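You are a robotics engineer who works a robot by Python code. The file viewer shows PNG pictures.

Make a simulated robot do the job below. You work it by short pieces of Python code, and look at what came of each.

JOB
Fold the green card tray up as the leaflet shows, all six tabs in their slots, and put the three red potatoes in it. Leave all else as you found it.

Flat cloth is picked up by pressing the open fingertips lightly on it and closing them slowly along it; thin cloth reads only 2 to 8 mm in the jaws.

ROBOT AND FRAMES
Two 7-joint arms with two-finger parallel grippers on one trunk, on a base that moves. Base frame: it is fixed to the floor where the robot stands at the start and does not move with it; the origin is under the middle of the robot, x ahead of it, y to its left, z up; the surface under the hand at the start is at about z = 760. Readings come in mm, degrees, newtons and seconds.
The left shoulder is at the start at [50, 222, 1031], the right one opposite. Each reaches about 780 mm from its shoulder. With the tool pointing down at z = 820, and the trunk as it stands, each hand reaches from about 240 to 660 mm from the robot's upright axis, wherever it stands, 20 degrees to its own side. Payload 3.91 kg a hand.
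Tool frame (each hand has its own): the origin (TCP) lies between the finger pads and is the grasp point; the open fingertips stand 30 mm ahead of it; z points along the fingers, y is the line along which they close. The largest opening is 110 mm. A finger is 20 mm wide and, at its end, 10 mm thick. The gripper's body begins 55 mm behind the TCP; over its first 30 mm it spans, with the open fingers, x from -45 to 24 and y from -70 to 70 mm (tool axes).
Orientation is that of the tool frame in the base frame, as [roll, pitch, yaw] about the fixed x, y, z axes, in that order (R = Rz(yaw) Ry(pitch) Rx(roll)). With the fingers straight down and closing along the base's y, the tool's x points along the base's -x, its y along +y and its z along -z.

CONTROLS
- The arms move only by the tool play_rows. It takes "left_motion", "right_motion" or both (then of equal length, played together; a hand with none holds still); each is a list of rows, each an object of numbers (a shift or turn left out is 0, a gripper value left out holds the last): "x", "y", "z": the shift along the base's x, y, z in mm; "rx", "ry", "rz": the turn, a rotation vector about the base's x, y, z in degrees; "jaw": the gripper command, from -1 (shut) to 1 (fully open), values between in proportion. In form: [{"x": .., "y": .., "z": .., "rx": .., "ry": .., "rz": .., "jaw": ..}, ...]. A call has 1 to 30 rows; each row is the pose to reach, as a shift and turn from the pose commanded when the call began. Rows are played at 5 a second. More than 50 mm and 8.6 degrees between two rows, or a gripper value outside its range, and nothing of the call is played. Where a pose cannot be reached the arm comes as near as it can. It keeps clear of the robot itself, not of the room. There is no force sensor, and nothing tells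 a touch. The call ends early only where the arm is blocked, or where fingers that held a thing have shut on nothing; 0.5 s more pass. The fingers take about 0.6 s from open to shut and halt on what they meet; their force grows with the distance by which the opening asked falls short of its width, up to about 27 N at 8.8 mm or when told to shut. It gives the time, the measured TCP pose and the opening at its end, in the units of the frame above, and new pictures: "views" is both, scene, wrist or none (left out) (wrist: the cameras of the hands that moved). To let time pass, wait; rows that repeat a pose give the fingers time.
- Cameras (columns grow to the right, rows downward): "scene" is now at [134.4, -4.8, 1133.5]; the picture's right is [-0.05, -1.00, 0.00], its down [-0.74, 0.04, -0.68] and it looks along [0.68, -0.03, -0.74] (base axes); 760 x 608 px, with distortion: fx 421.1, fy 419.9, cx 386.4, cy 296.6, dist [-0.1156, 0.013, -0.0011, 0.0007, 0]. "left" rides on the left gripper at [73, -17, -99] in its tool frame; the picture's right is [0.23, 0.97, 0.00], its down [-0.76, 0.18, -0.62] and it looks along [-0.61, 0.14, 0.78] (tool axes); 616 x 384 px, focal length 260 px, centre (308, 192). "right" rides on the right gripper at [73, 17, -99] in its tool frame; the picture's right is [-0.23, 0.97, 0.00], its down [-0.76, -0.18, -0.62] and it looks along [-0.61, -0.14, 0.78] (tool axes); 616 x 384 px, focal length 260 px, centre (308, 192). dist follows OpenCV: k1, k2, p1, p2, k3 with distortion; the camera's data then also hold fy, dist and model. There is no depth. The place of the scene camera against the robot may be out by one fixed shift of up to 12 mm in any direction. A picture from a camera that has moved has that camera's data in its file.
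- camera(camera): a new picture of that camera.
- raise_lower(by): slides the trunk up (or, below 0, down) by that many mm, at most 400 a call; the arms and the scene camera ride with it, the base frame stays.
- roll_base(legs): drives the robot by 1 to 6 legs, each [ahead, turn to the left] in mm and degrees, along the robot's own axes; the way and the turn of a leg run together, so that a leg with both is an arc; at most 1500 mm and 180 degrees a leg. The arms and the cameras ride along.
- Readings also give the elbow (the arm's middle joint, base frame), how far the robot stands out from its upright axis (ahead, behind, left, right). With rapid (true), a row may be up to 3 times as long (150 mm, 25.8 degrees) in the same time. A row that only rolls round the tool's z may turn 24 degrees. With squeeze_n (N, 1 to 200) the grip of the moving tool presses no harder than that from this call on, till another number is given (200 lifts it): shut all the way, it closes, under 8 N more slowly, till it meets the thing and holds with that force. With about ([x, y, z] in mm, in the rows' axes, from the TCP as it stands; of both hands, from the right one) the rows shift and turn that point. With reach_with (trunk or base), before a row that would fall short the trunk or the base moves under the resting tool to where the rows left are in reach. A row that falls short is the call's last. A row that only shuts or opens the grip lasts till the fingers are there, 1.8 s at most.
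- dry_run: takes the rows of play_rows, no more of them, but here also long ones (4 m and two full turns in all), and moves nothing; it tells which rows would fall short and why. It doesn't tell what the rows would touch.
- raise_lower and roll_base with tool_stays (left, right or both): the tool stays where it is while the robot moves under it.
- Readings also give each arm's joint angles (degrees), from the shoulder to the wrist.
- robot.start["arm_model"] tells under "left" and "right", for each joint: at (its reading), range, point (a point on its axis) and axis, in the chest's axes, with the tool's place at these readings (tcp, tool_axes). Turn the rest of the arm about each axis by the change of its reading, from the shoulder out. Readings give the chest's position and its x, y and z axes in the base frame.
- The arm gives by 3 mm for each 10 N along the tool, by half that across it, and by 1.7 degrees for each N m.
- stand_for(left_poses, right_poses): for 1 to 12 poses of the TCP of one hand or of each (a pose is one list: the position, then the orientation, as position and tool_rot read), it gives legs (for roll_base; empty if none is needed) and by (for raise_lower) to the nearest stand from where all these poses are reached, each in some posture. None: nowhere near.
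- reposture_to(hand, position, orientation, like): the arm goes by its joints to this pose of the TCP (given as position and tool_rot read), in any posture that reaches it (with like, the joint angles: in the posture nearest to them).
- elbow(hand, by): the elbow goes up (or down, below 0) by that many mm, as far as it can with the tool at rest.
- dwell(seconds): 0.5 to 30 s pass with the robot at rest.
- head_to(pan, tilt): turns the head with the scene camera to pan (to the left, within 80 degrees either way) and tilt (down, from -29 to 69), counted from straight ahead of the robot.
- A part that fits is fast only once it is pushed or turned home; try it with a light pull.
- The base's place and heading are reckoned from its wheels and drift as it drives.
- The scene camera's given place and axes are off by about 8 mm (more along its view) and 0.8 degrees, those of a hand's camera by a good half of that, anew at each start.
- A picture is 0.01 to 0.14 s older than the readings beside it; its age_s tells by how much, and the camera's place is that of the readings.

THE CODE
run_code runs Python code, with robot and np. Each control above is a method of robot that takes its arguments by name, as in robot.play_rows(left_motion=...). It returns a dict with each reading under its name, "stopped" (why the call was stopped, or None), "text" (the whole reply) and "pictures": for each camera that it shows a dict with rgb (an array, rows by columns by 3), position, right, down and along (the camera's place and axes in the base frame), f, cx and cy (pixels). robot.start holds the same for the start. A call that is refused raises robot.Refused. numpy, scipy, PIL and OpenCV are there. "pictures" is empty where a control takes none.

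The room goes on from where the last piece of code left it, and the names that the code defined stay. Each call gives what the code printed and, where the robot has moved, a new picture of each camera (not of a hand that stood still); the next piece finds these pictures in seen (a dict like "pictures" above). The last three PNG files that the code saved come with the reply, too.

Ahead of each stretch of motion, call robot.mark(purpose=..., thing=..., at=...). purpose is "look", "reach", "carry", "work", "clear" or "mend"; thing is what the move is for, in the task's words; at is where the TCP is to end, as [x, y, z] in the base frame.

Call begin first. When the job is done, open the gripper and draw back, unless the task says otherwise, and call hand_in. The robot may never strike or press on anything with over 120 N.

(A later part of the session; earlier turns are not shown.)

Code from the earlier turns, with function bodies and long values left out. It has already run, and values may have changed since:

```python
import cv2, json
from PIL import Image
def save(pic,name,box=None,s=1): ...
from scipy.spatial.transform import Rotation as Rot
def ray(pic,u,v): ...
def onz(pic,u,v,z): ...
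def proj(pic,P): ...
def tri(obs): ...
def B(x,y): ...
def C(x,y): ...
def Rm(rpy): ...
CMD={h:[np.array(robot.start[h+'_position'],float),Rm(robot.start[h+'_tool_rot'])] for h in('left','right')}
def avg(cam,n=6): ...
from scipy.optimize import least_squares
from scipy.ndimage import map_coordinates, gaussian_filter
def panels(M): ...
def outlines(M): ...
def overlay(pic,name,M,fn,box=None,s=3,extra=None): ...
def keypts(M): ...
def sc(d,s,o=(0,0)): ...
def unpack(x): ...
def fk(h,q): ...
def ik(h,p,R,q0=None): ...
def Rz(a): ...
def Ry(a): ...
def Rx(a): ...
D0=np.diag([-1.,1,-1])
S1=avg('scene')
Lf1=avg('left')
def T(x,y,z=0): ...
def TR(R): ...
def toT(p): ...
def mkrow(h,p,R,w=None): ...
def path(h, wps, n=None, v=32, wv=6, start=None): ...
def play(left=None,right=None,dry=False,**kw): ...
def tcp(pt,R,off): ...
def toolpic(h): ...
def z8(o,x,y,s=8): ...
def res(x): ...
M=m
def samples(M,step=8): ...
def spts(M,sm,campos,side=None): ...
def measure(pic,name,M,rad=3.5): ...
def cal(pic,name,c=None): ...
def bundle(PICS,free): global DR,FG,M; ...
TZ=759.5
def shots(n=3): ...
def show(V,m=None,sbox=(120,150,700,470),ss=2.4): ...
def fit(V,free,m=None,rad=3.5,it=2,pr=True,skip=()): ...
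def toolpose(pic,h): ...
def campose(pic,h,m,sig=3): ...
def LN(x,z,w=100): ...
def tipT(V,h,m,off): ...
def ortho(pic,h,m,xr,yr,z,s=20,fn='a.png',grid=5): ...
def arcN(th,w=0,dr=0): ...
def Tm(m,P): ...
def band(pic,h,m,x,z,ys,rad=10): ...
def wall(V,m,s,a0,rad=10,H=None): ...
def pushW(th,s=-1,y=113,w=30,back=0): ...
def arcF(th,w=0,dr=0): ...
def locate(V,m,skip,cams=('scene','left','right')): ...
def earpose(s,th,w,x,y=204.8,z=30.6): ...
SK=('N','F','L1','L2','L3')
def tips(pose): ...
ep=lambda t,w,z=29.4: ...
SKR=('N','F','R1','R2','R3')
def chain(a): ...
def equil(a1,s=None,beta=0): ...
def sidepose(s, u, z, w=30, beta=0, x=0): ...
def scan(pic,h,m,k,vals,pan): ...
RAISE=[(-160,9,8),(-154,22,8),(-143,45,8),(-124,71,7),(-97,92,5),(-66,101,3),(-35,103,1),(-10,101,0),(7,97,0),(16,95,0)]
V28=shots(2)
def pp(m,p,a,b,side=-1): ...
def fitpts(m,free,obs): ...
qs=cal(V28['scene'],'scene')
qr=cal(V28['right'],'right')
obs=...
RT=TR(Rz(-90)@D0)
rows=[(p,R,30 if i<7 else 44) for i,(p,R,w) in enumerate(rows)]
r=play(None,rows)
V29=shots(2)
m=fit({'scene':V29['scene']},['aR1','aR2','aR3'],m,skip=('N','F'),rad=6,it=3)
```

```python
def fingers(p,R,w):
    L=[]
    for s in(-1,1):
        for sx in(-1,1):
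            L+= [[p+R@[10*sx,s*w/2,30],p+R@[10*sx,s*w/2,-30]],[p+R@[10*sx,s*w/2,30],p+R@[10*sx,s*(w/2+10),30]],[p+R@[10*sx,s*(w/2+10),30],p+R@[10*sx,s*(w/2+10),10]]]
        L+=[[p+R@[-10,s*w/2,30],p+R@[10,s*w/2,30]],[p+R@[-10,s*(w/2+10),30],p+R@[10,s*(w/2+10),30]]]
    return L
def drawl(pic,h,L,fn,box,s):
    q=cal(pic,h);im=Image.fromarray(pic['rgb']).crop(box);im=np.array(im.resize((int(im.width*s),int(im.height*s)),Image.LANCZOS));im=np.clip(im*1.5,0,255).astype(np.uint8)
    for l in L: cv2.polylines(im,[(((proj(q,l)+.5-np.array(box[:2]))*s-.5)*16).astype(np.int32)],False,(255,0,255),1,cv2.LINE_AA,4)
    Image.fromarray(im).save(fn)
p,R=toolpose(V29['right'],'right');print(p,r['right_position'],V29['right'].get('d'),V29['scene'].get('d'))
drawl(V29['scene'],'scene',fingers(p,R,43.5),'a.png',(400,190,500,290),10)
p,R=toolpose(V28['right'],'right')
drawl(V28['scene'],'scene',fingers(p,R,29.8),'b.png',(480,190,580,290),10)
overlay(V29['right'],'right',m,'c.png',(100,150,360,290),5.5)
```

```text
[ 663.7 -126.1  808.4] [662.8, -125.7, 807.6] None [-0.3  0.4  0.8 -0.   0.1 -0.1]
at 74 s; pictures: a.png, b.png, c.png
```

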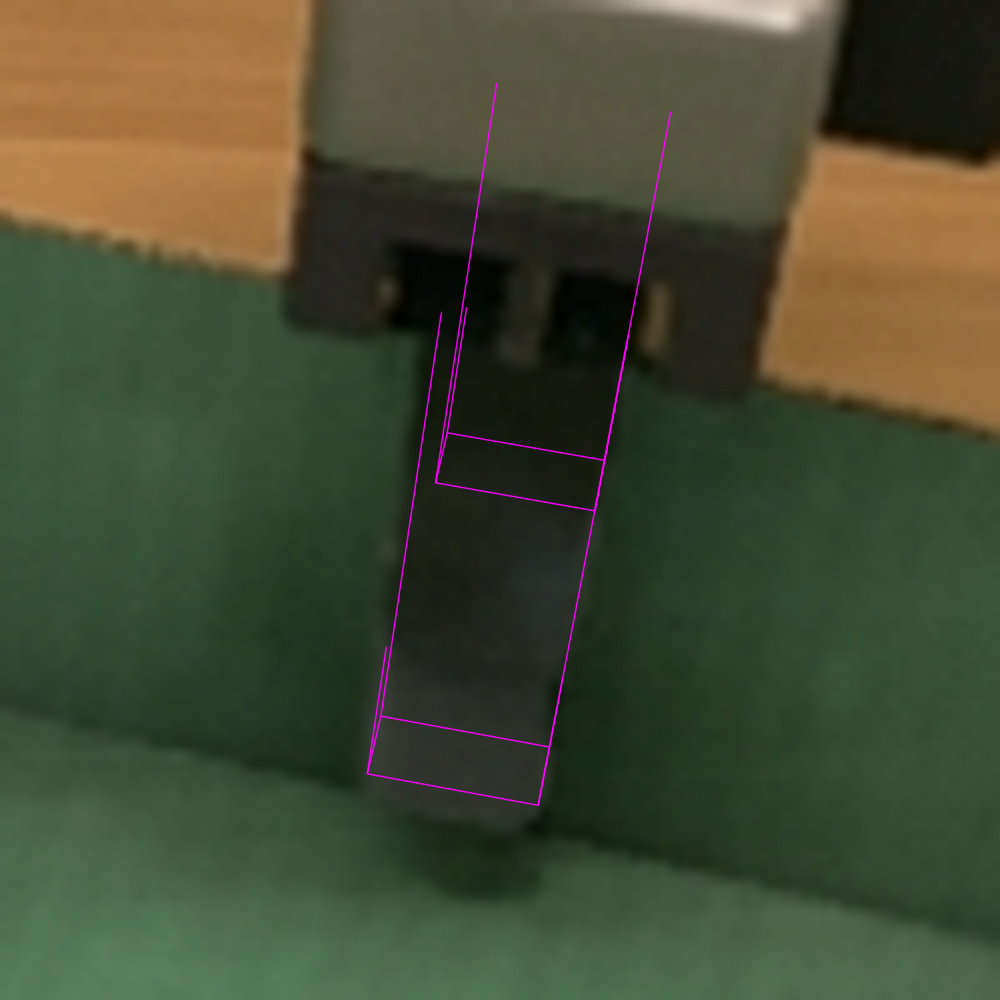

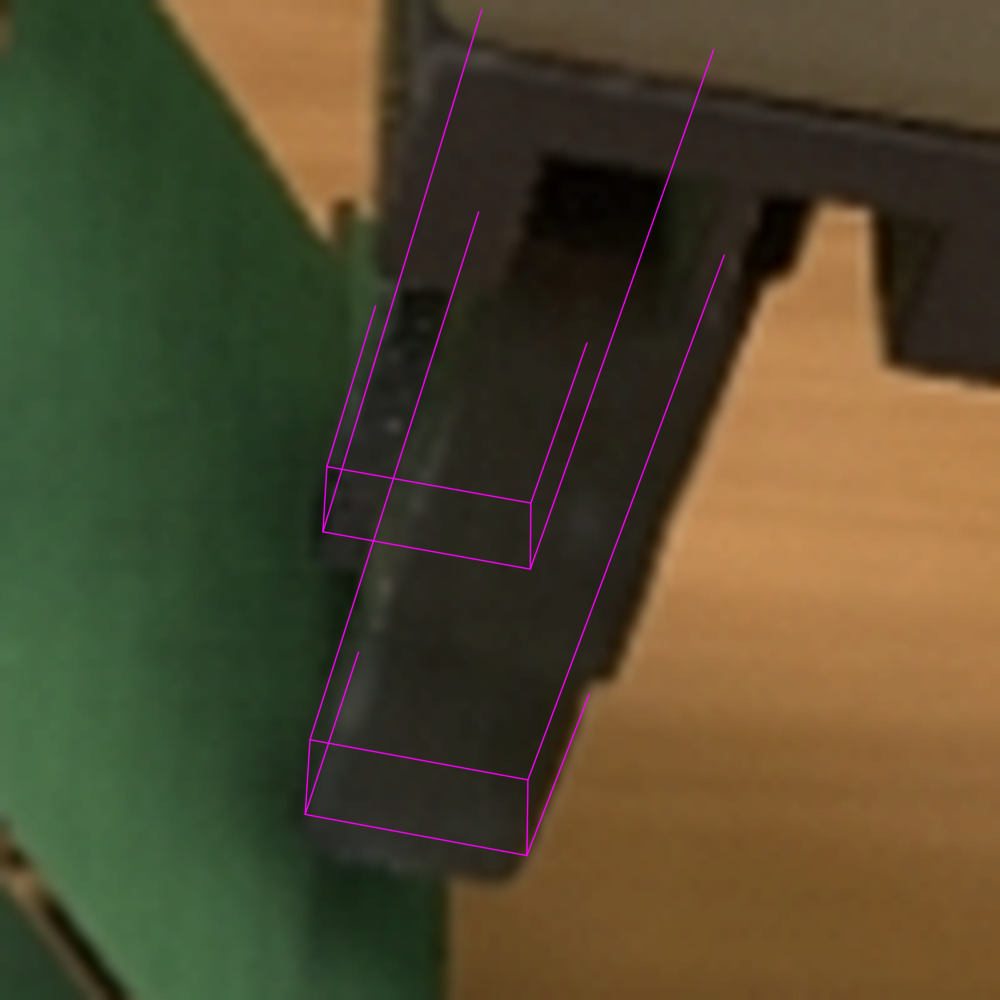

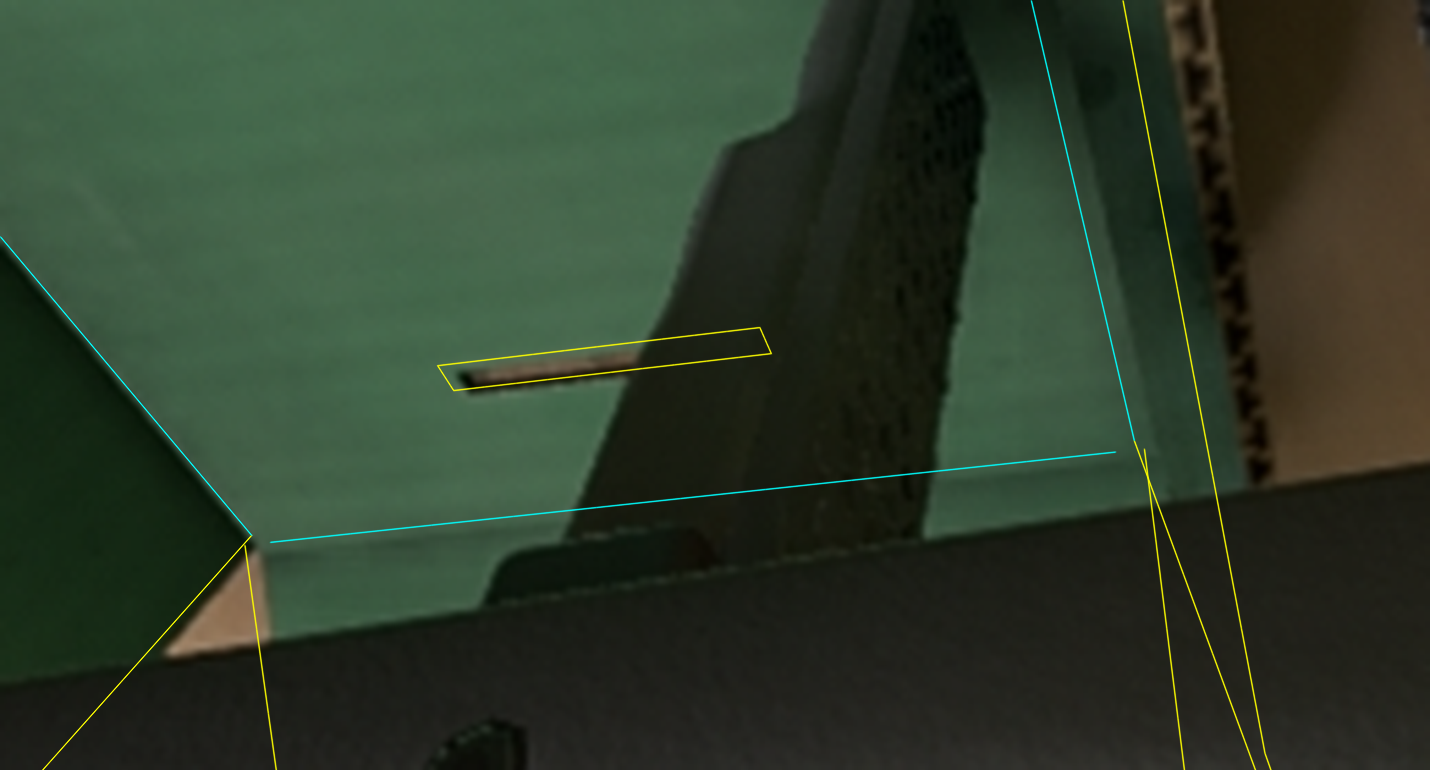

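```python
print(toT(tri([(cal(Lf1,'left'),375,95),(cal(S1,'scene'),90,358)])[0]),toT(tri([(cal(Lf1,'left'),377,241),(cal(S1,'scene'),114,224)])[0]))
c=CMD['left']
pl_=[(c[0]+[0,0,11],c[1],82)]
pl_+=path('left',[(T(0,120,52),RT,82),(T(0,270,60),sidepose(1,0,0,beta=8)[1],30),sidepose(1,-171,22,beta=10),sidepose(1,-169,5.5,beta=10)],n=11,start=pl_[0])
pl_=[(p,R,82 if i<2 else 30) for i,(p,R,w) in enumerate(pl_)]
pr_=[(T(73,-50,48),RT,44),(T(72,-50,48),RT,44),(T(72,-50,48),RT,30),(T(72,-50,48),RT,20),(T(72,-50,48),RT,13),(T(72,-50,48),RT,0),(T(72,-50,48),RT,0),(T(72,-50,48),RT,0),(T(72,-50,47),RT,0),(T(72,-50,45.5),RT,0)]
play(pl_,pr_,dry=True)
robot.mark(purpose='reach',thing='left end wall of the green card tray',at=list(pl_[-1][0]))
r=play(pl_,pr_,squeeze_n=200)
m=dict(m,cx=M['cx']-1.5,cy=M['cy']+1,yaw=M['yaw'],aF=90)
V30=shots(2);show(V30,m,(60,60,700,420),2.2)
```

```text
[-163.7  289.7    2.4] [ 27.7 401.1  10.7]
every row is in reach
left T [ -0.2 309.4  34. ] err(T) [-0.2  0.4  0.7] rot [ 0.3 -0.  -0.2] w 29.7 q [ 79.  57. -83.  78.  94. -85. -77.]
right T [ 72.2 -49.9  48.3] err(T) [0.2 0.1 2.8] rot [ 0.1 -0.1 -0.2] w 2.6 q [  92.    9. -100.   66.  -85.   82.  -26.]
t 77.5
at 78 s; pictures: scene, right, left, a.png, b.png, c.png
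```

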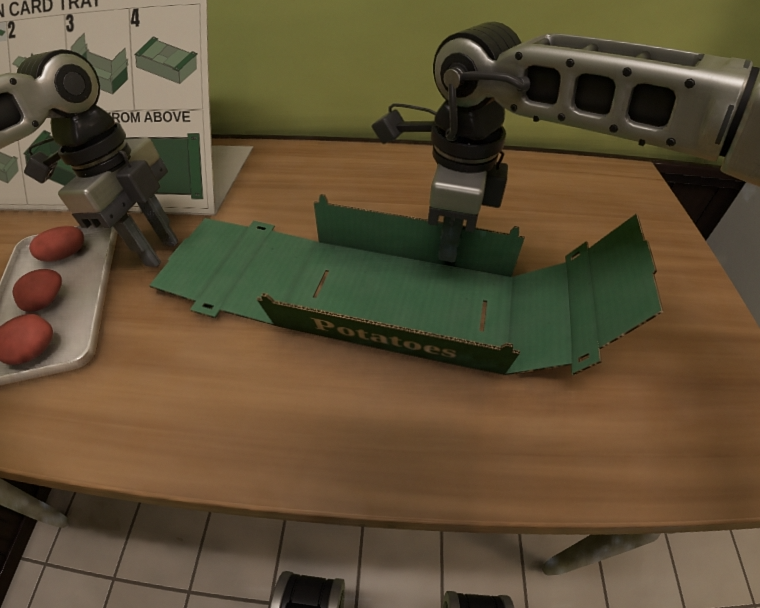

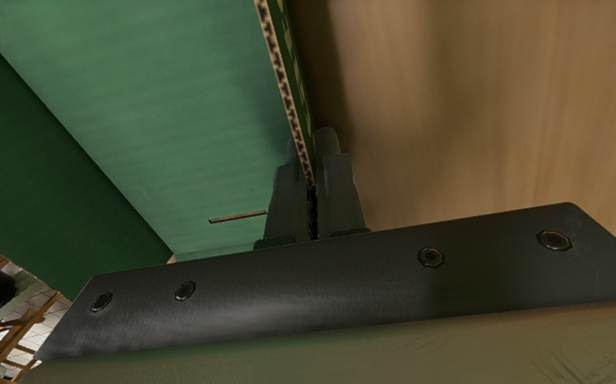

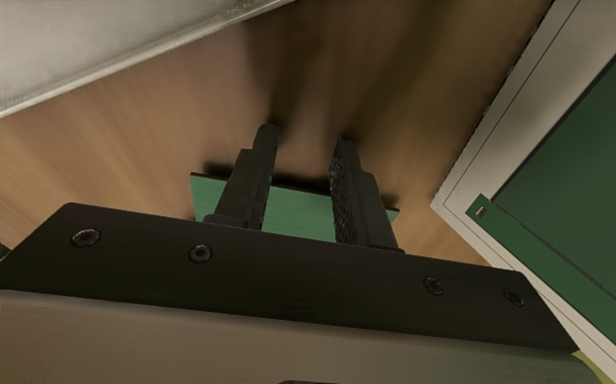

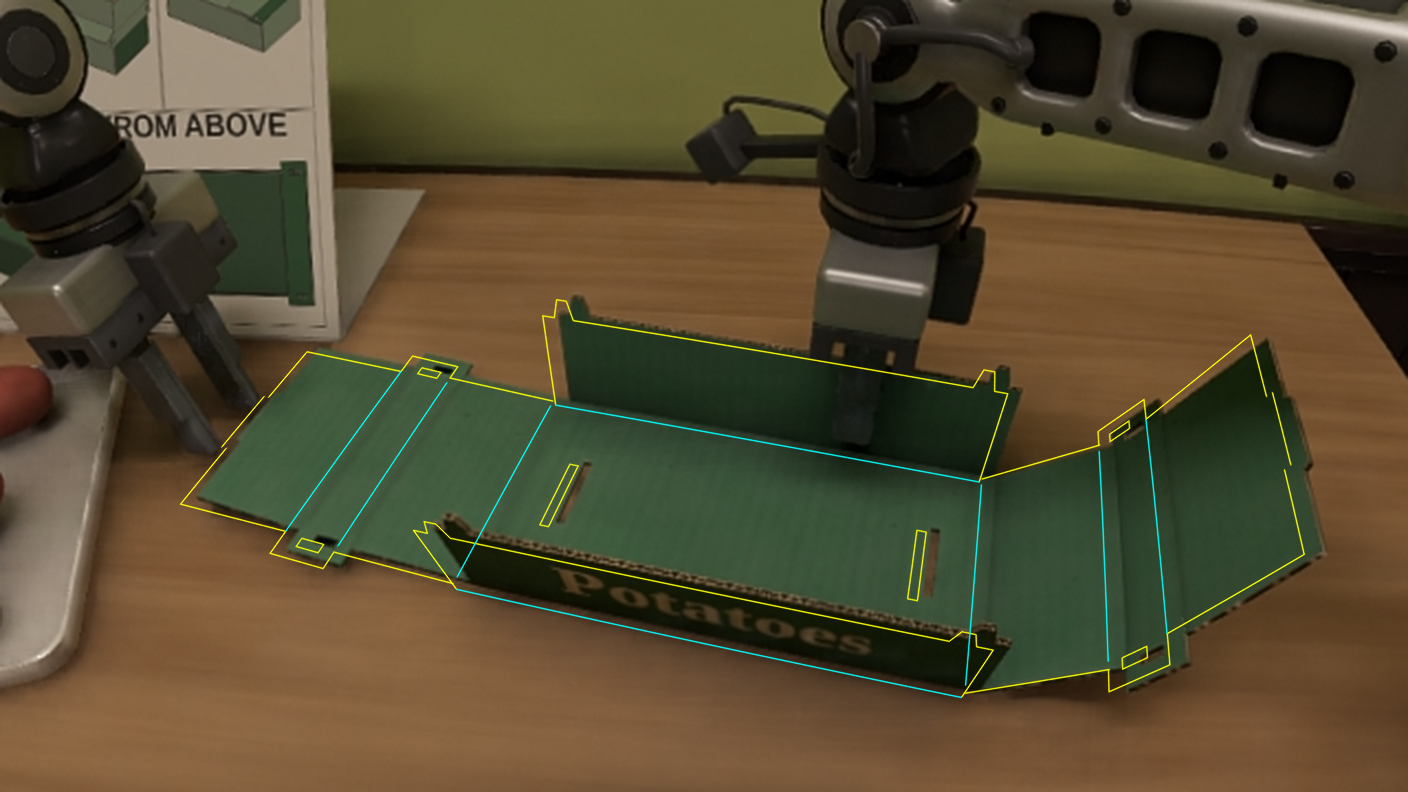

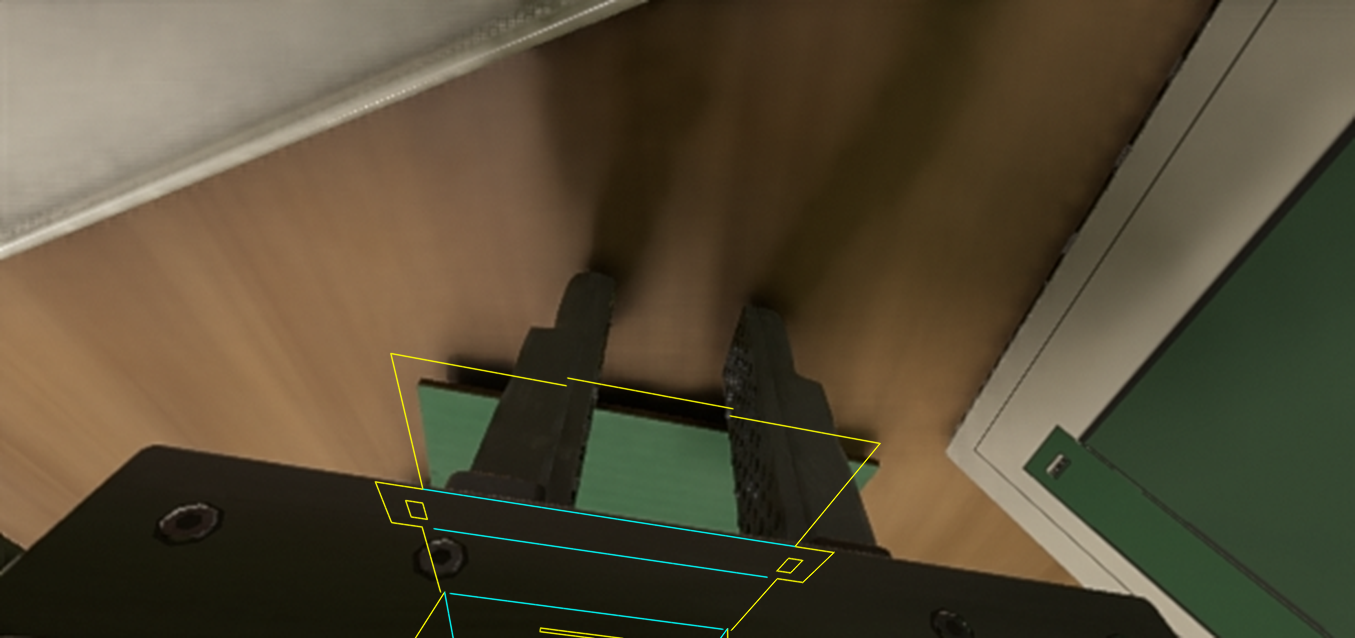

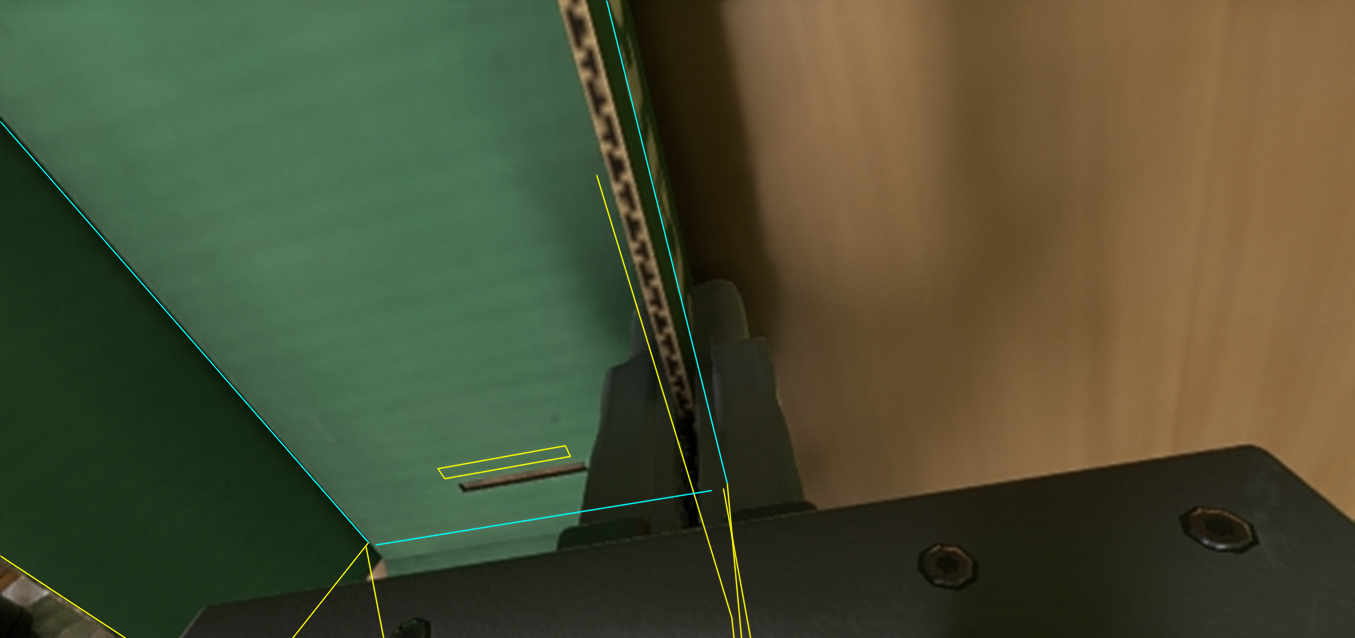

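```python
m=dict(m,cx=m['cx']+.5,cy=m['cy']-8.5)
m=locate(V30,m,SKR,('scene','left'));m=fit({k:V30[k] for k in('scene','left')},['cx','cy','yaw','aL1','aR1'],m,skip=('N','F'));wall(V30,m,-1,75.8)
def gedge(pic,q,P0_,P1_,n=8,rad=4,chan=None,sign=0,out=None):
    im=gaussian_filter(pic['rgb'].astype(float),(.5,.5,0));res=[];P0_=np.array(P0_,float);P1_=np.array(P1_,float)
    for k in range(n):
        t=np.linspace(k/n,(k+1)/n,15)[:,None];P=P0_+(P1_-P0_)*t;uv=proj(q,P)
        if uv.min()<rad or uv[:,0].max()>im.shape[1]-rad or uv[:,1].max()>im.shape[0]-rad: continue
        d=uv[-1]-uv[0];nn=np.array([-d[1],d[0]])/np.linalg.norm(d)
        if out is not None and nn@(proj(q,P[7]+out)[0]-uv[7])<0: nn=-nn
        ts=np.arange(-rad,rad+.01,.1);Q=uv[:,None]+ts[None,:,None]*nn
        pr=np.stack([map_coordinates(im[...,c],[Q[...,1],Q[...,0]],order=1).mean(0) for c in range(3)],1);g=np.gradient(gaussian_filter(pr,(4,0),mode='nearest'),axis=0)
        sc_=np.linalg.norm(g,axis=1) if chan is None else g@np.array(chan)
        i=np.argmax(sc_);res.append((P[7],uv[7]+nn*ts[i],nn,ts[i]))
    return res
def linepose(pic,h,m,lines,sig=(4,4,4,.6,.6,.6),rads=(8,3),d0=None):
    d=np.zeros(6) if d0 is None else d0
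    for rad in rads:
        q=cal(dict(pic,d=d),h);ob=[]
        for a,b,n,ch,out in lines: ob+=gedge(pic,q,Tm(m,a)[0],Tm(m,b)[0],n,rad,ch,0,Rz(m['yaw'])@np.array(out,float))
        P=np.array([o[0] for o in ob]);U=np.array([o[1] for o in ob]);N=np.array([o[2] for o in ob])
        def res(d):
            e=((proj(cal(dict(pic,d=d),h),P)-U)*N).sum(1)/.4;return np.r_[np.sign(e)*np.sqrt(2*(np.sqrt(1+e*e)-1)),d/sig]
        s=least_squares(res,d);d=s.x
    print(h,'d',d.round(2).tolist(),'res',np.std(s.fun[:-6]).round(2));pic['d']=d
GR=(1,-1,0)
RL=[((-68.5,10,1.45),(-68.5,-118,1.45),8,(0,-1,0),(-1,0,0)),((71.45,15,0),(71.45,-25,0),4,GR,(1,0,0)),((-20,-92.6,1.45),(20,-92.6,1.45),4,GR,(0,-1,0)),((-20,-97.4,1.45),(20,-97.4,1.45),4,GR,(0,1,0)),((-22.9,-94,1.45),(-22.9,-96.5,1.45),2,GR,(1,0,0))]
linepose(V30['right'],'right',m,RL)
print(wall(V30,m,1,90))
p,R=toolpose(V30['right'],'right');print((p-[m['cx'],m['cy'],TZ])@Rz(m['yaw']),Rot.from_matrix(Rz(-m['yaw'])@R@(Rz(-90)@D0).T).as_rotvec(degrees=True))
ob=gedge(V30['scene'],cal(V30['scene'],'scene'),Tm(m,(68.55,100,63.9))[0],Tm(m,(68.55,-10,63.9))[0],6,3,GR,0,np.array([0,0,1.]));print([round(o[3],2) for o in ob])
ob=gedge(V30['scene'],cal(V30['scene'],'scene'),Tm(m,(68.55,100,1.45))[0],Tm(m,(68.55,-10,1.45))[0],6,3,(0,-1,0),0,np.array([0,0,1.]));print([round(o[3],2) for o in ob])
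print(tipT(V30,'left',m,(-10,0,30)))
show(V30,m,(60,60,700,420),2.2)
```

```text
{'scene': 66, 'left': 13} 0.77 {'cx': (605.81, 0.54), 'cy': (-63.59, 0.48), 'yaw': (-17.86, 0.1)}
{'scene': 110, 'left': 10} 0.63 {'cx': (606.96, 0.52), 'cy': (-62.49, 0.58), 'yaw': (-17.75, 0.08), 'aL1': (4.42, 0.16), 'aR1': (36.18, 0.14)}
scene 8 angle 75.32 res 0.05
right d [-1.65, 1.43, 1.79, 0.3, 0.41, 0.52] res 0.43
{}
[ 69.6 -43.1  49. ] [ 0.1 -0.6 -0.1]
[np.float64(0.5), np.float64(0.4), np.float64(0.4), np.float64(0.4), np.float64(0.5), np.float64(0.4)]
[np.float64(-0.1), np.float64(0.0), np.float64(-0.1), np.float64(-0.1), np.float64(-0.1), np.float64(0.0)]
[ -3.5 301.1   5.8]
at 78 s; pictures: a.png, b.png, c.png
```

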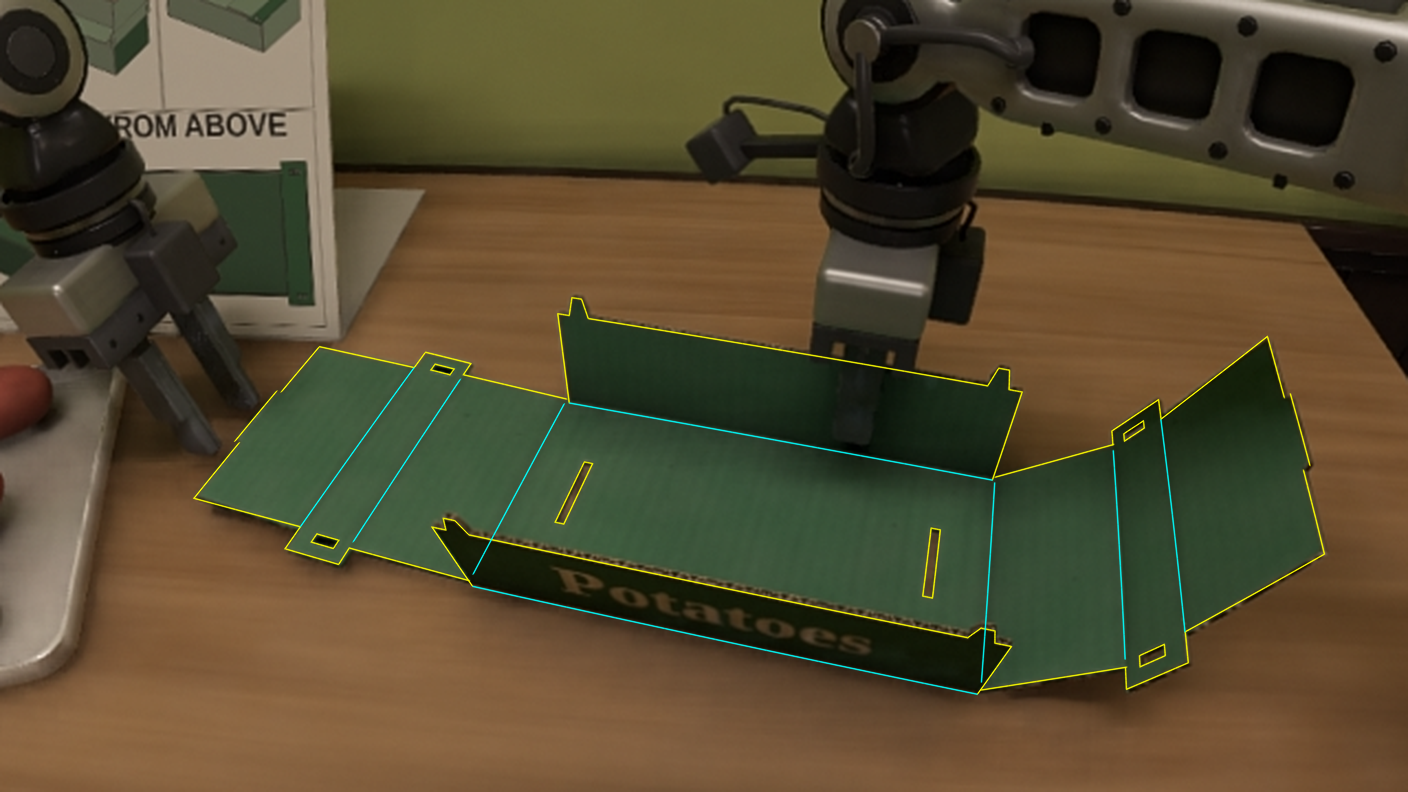

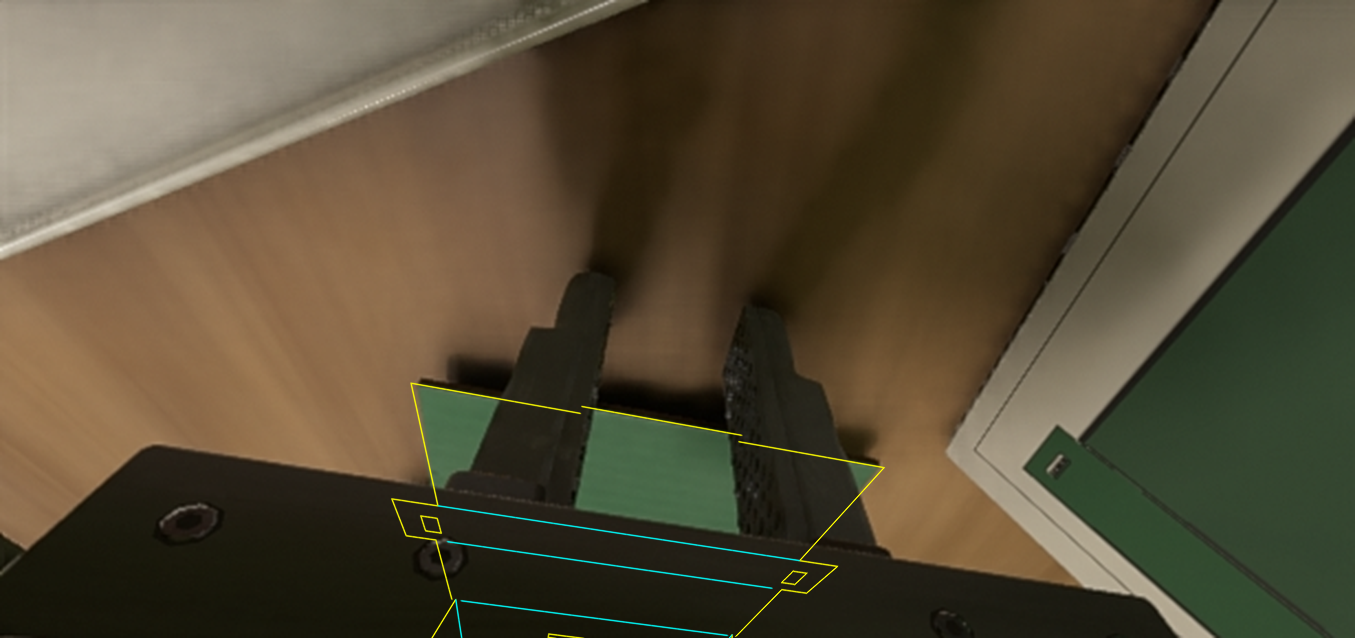

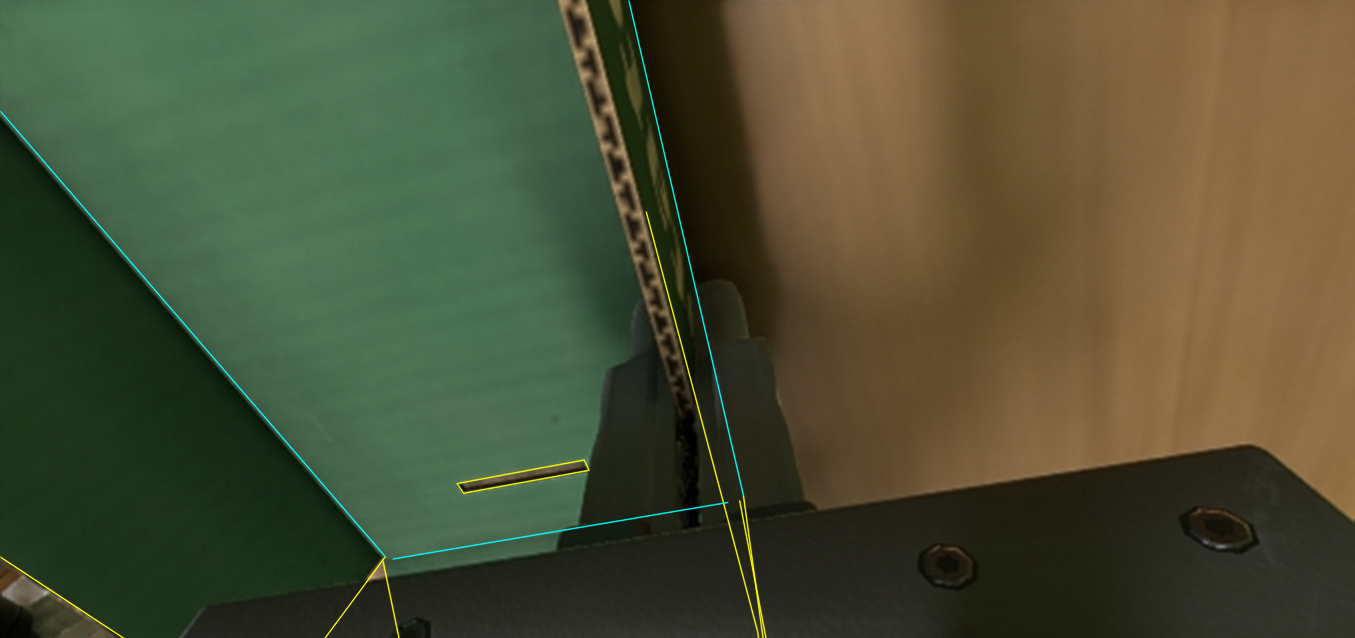

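```python
M.update(cx=m['cx'],cy=m['cy'],yaw=m['yaw']);m['aN']=75.4
Pn=panels(m);print('left edge',toT(Pn['L3'][0]+Pn['L3'][2]*67.3),'cmd corner',toT(CMD['left'][0]+CMD['left'][1]@[-10,0,30]))
rows=[sidepose(1,u,z,30,b) for u,z,b in [(-167,5,10),(-162.3,5.3,10),(-160.8,10,10),(-158,19,10),(-152,31,9),(-143,46,8)]]
robot.mark(purpose='work',thing='left end wall of the green card tray',at=list(rows[-1][0]))
r=play(rows)
V31=shots(1);m=dict(m,aL1=15,aL2=11,aL3=9);show(V31,m,(60,60,700,420),2.2)
```

```text
left edge [ -0.  287.4  12. ] cmd corner [ -2.6 300.9   5.5]
left T [ -0.7 285.8  76.1] err(T) [-0.7  3.7  1.8] rot [0.6 0.2 0.1] w 29.7 q [ 85.  55. -84.  83.  94. -89. -70.]
right T [ 71.2 -45.4  48. ] err(T) [ 1.4 -2.3  2.5] rot [ 0.1 -0.1 -0.1] w 2.6 q [  92.   10. -100.   66.  -85.   82.  -26.]
t 79.2
at 79 s; pictures: scene, left, a.png, b.png, c.png
```

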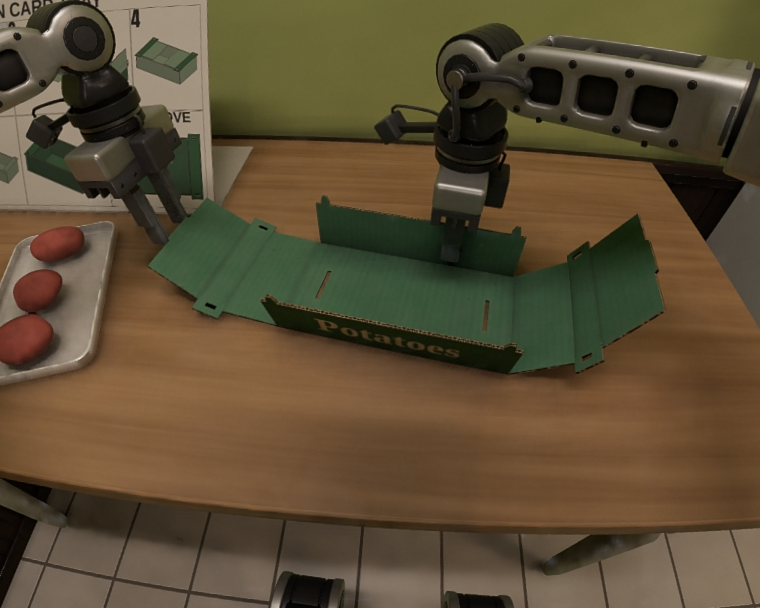

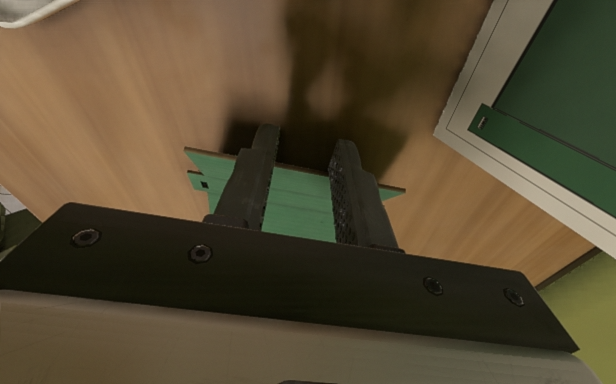

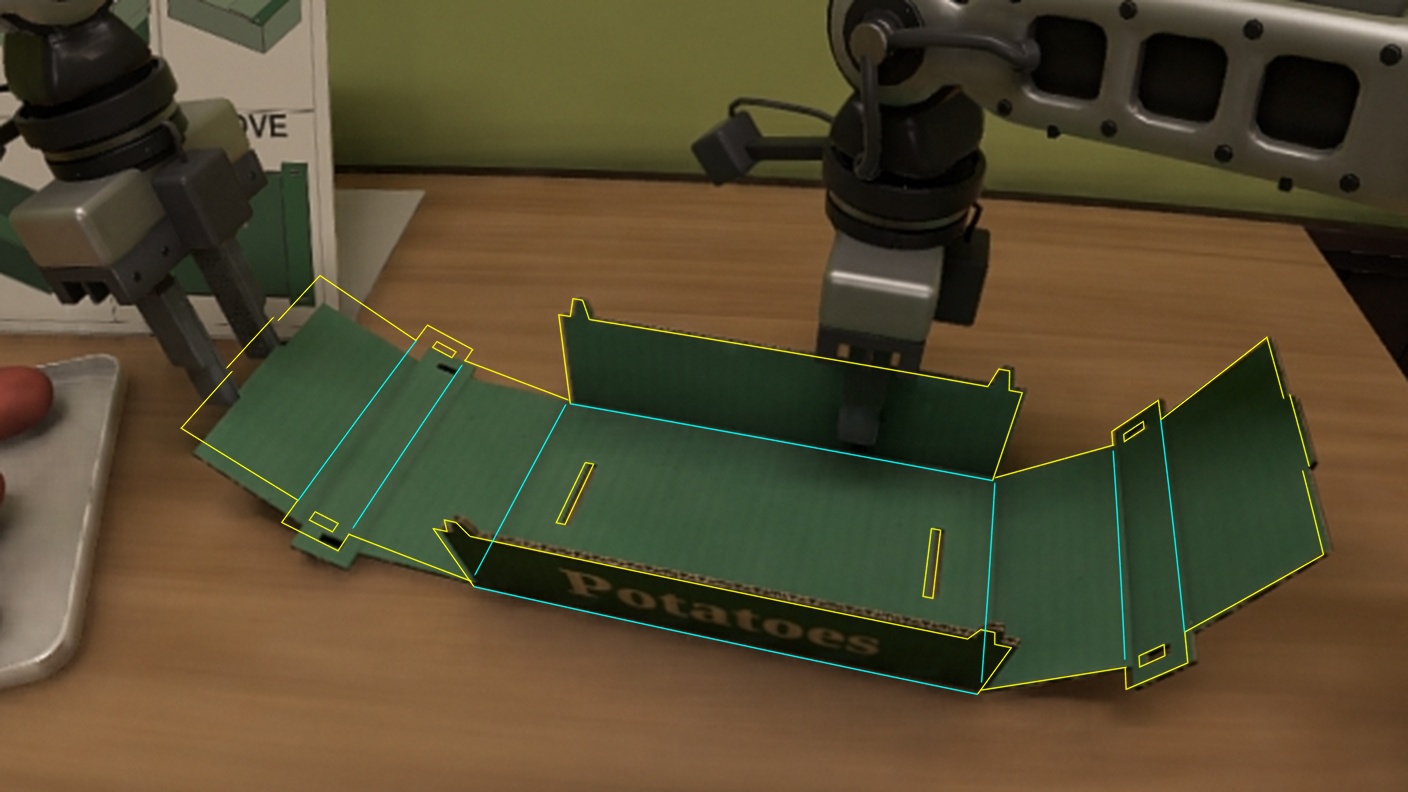

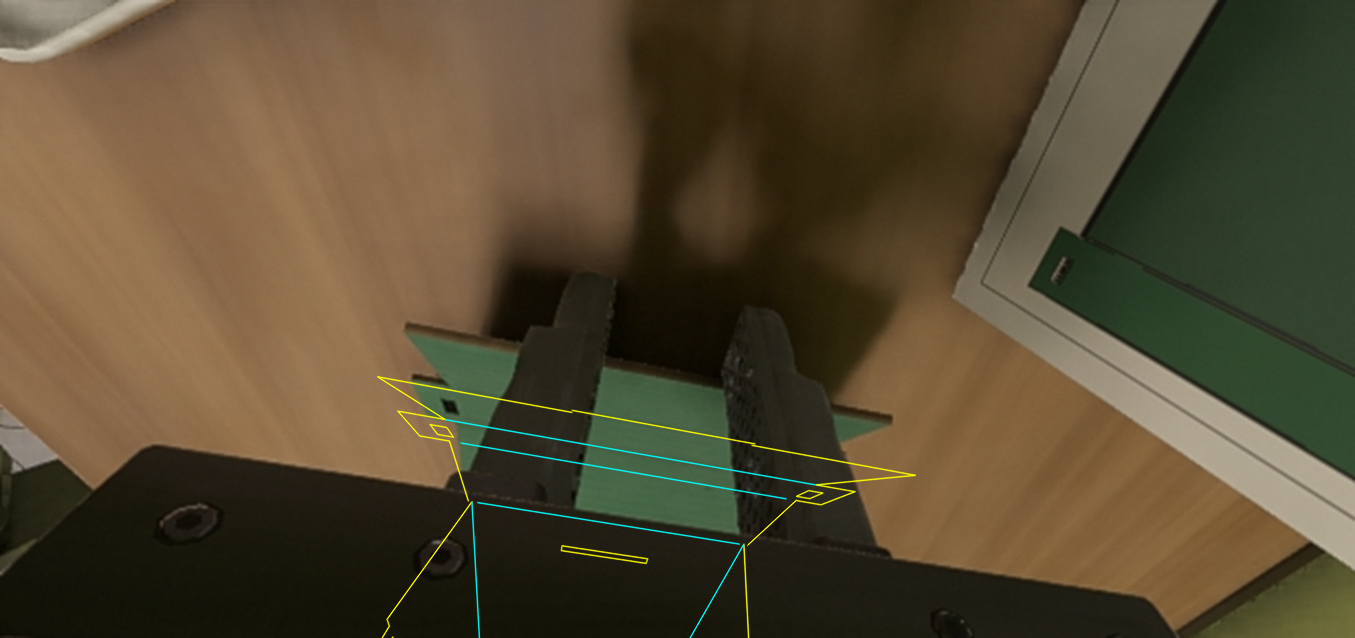

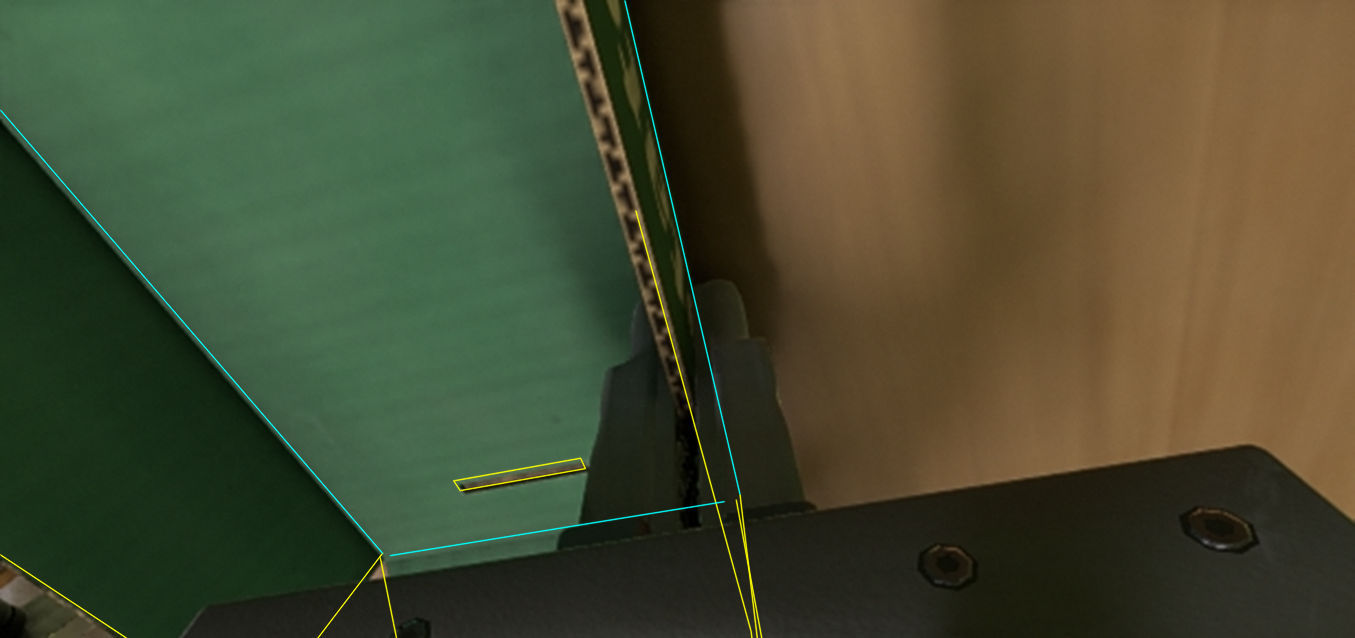

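```python
mm=fit({'scene':V31['scene']},['cy','aL1','aL2','aL3'],dict(m,cy=m['cy']-2,aL1=4,aL2=14,aL3=17),skip=('N','F'),rad=6,it=4)
def tiltpose(s,u,z,beta,tau,w,x2,side=-1):
    # upper finger's inner tip corner at (x2,u,z); lower finger toward `side` (-1 near wall, +1 far wall)
    R=TR(Rx(-s*beta)@Ry(side*tau)@Rz(-90)@D0);return (tcp(T(x2,s*(125-u),z),R,(-10*s,-side*w/2,30)),R,w)
WP=[(-140,60,8,0,30,15),(-132,74,8,1,60,20),(-120,86,7,6,90,22),(-102,96,5,13,90,12),(-80,101,4,20,90,0),(-55,101,2,27,90,-8),(-32,99,1,32,90,-12),(-12,96,0,33,90,-13),(3,94.5,0,33,90,-13),(10,93.5,0,33,90,-13)]
rows=[tiltpose(1,*w) for w in WP]
play(rows+[tiltpose(1,30,68,0,33,90,4)],dry=True)
robot.mark(purpose='work',thing='left end wall of the green card tray',at=list(rows[-1][0]))
r=play(rows)
V32=shots(2);m=locate(V32,dict(m,aL1=85,aL2=30,aL3=10),SK,('scene',));show(V32,m,(160,120,560,400),3.4)
```

```text
{'scene': 111} 0.73 {'cy': (-65.17, 0.75), 'aL1': (3.34, 0.4), 'aL2': (15.75, 1.49), 'aL3': (15.46, 2.08)}
every row is in reach
left T [-67.2 124.7  94.2] err(T) [-0.1 -0.3  0. ] rot [-0.2 -0.2  0.4] w 90.3 q [ 83.  55. -86. 135.  54. -82. -16.]
right T [ 71.3 -43.6  49. ] err(T) [ 1.6 -0.6  3.5] rot [ 0.  -0.   0.5] w 2.7 q [  92.    9. -100.   66.  -85.   82.  -26.]
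t 81.8
{'scene': 76} 0.75 {'cx': (604.71, 0.61), 'cy': (-64.77, 0.77), 'yaw': (-16.2, 0.11)}
at 82 s; pictures: scene, left, a.png, b.png, c.png
```

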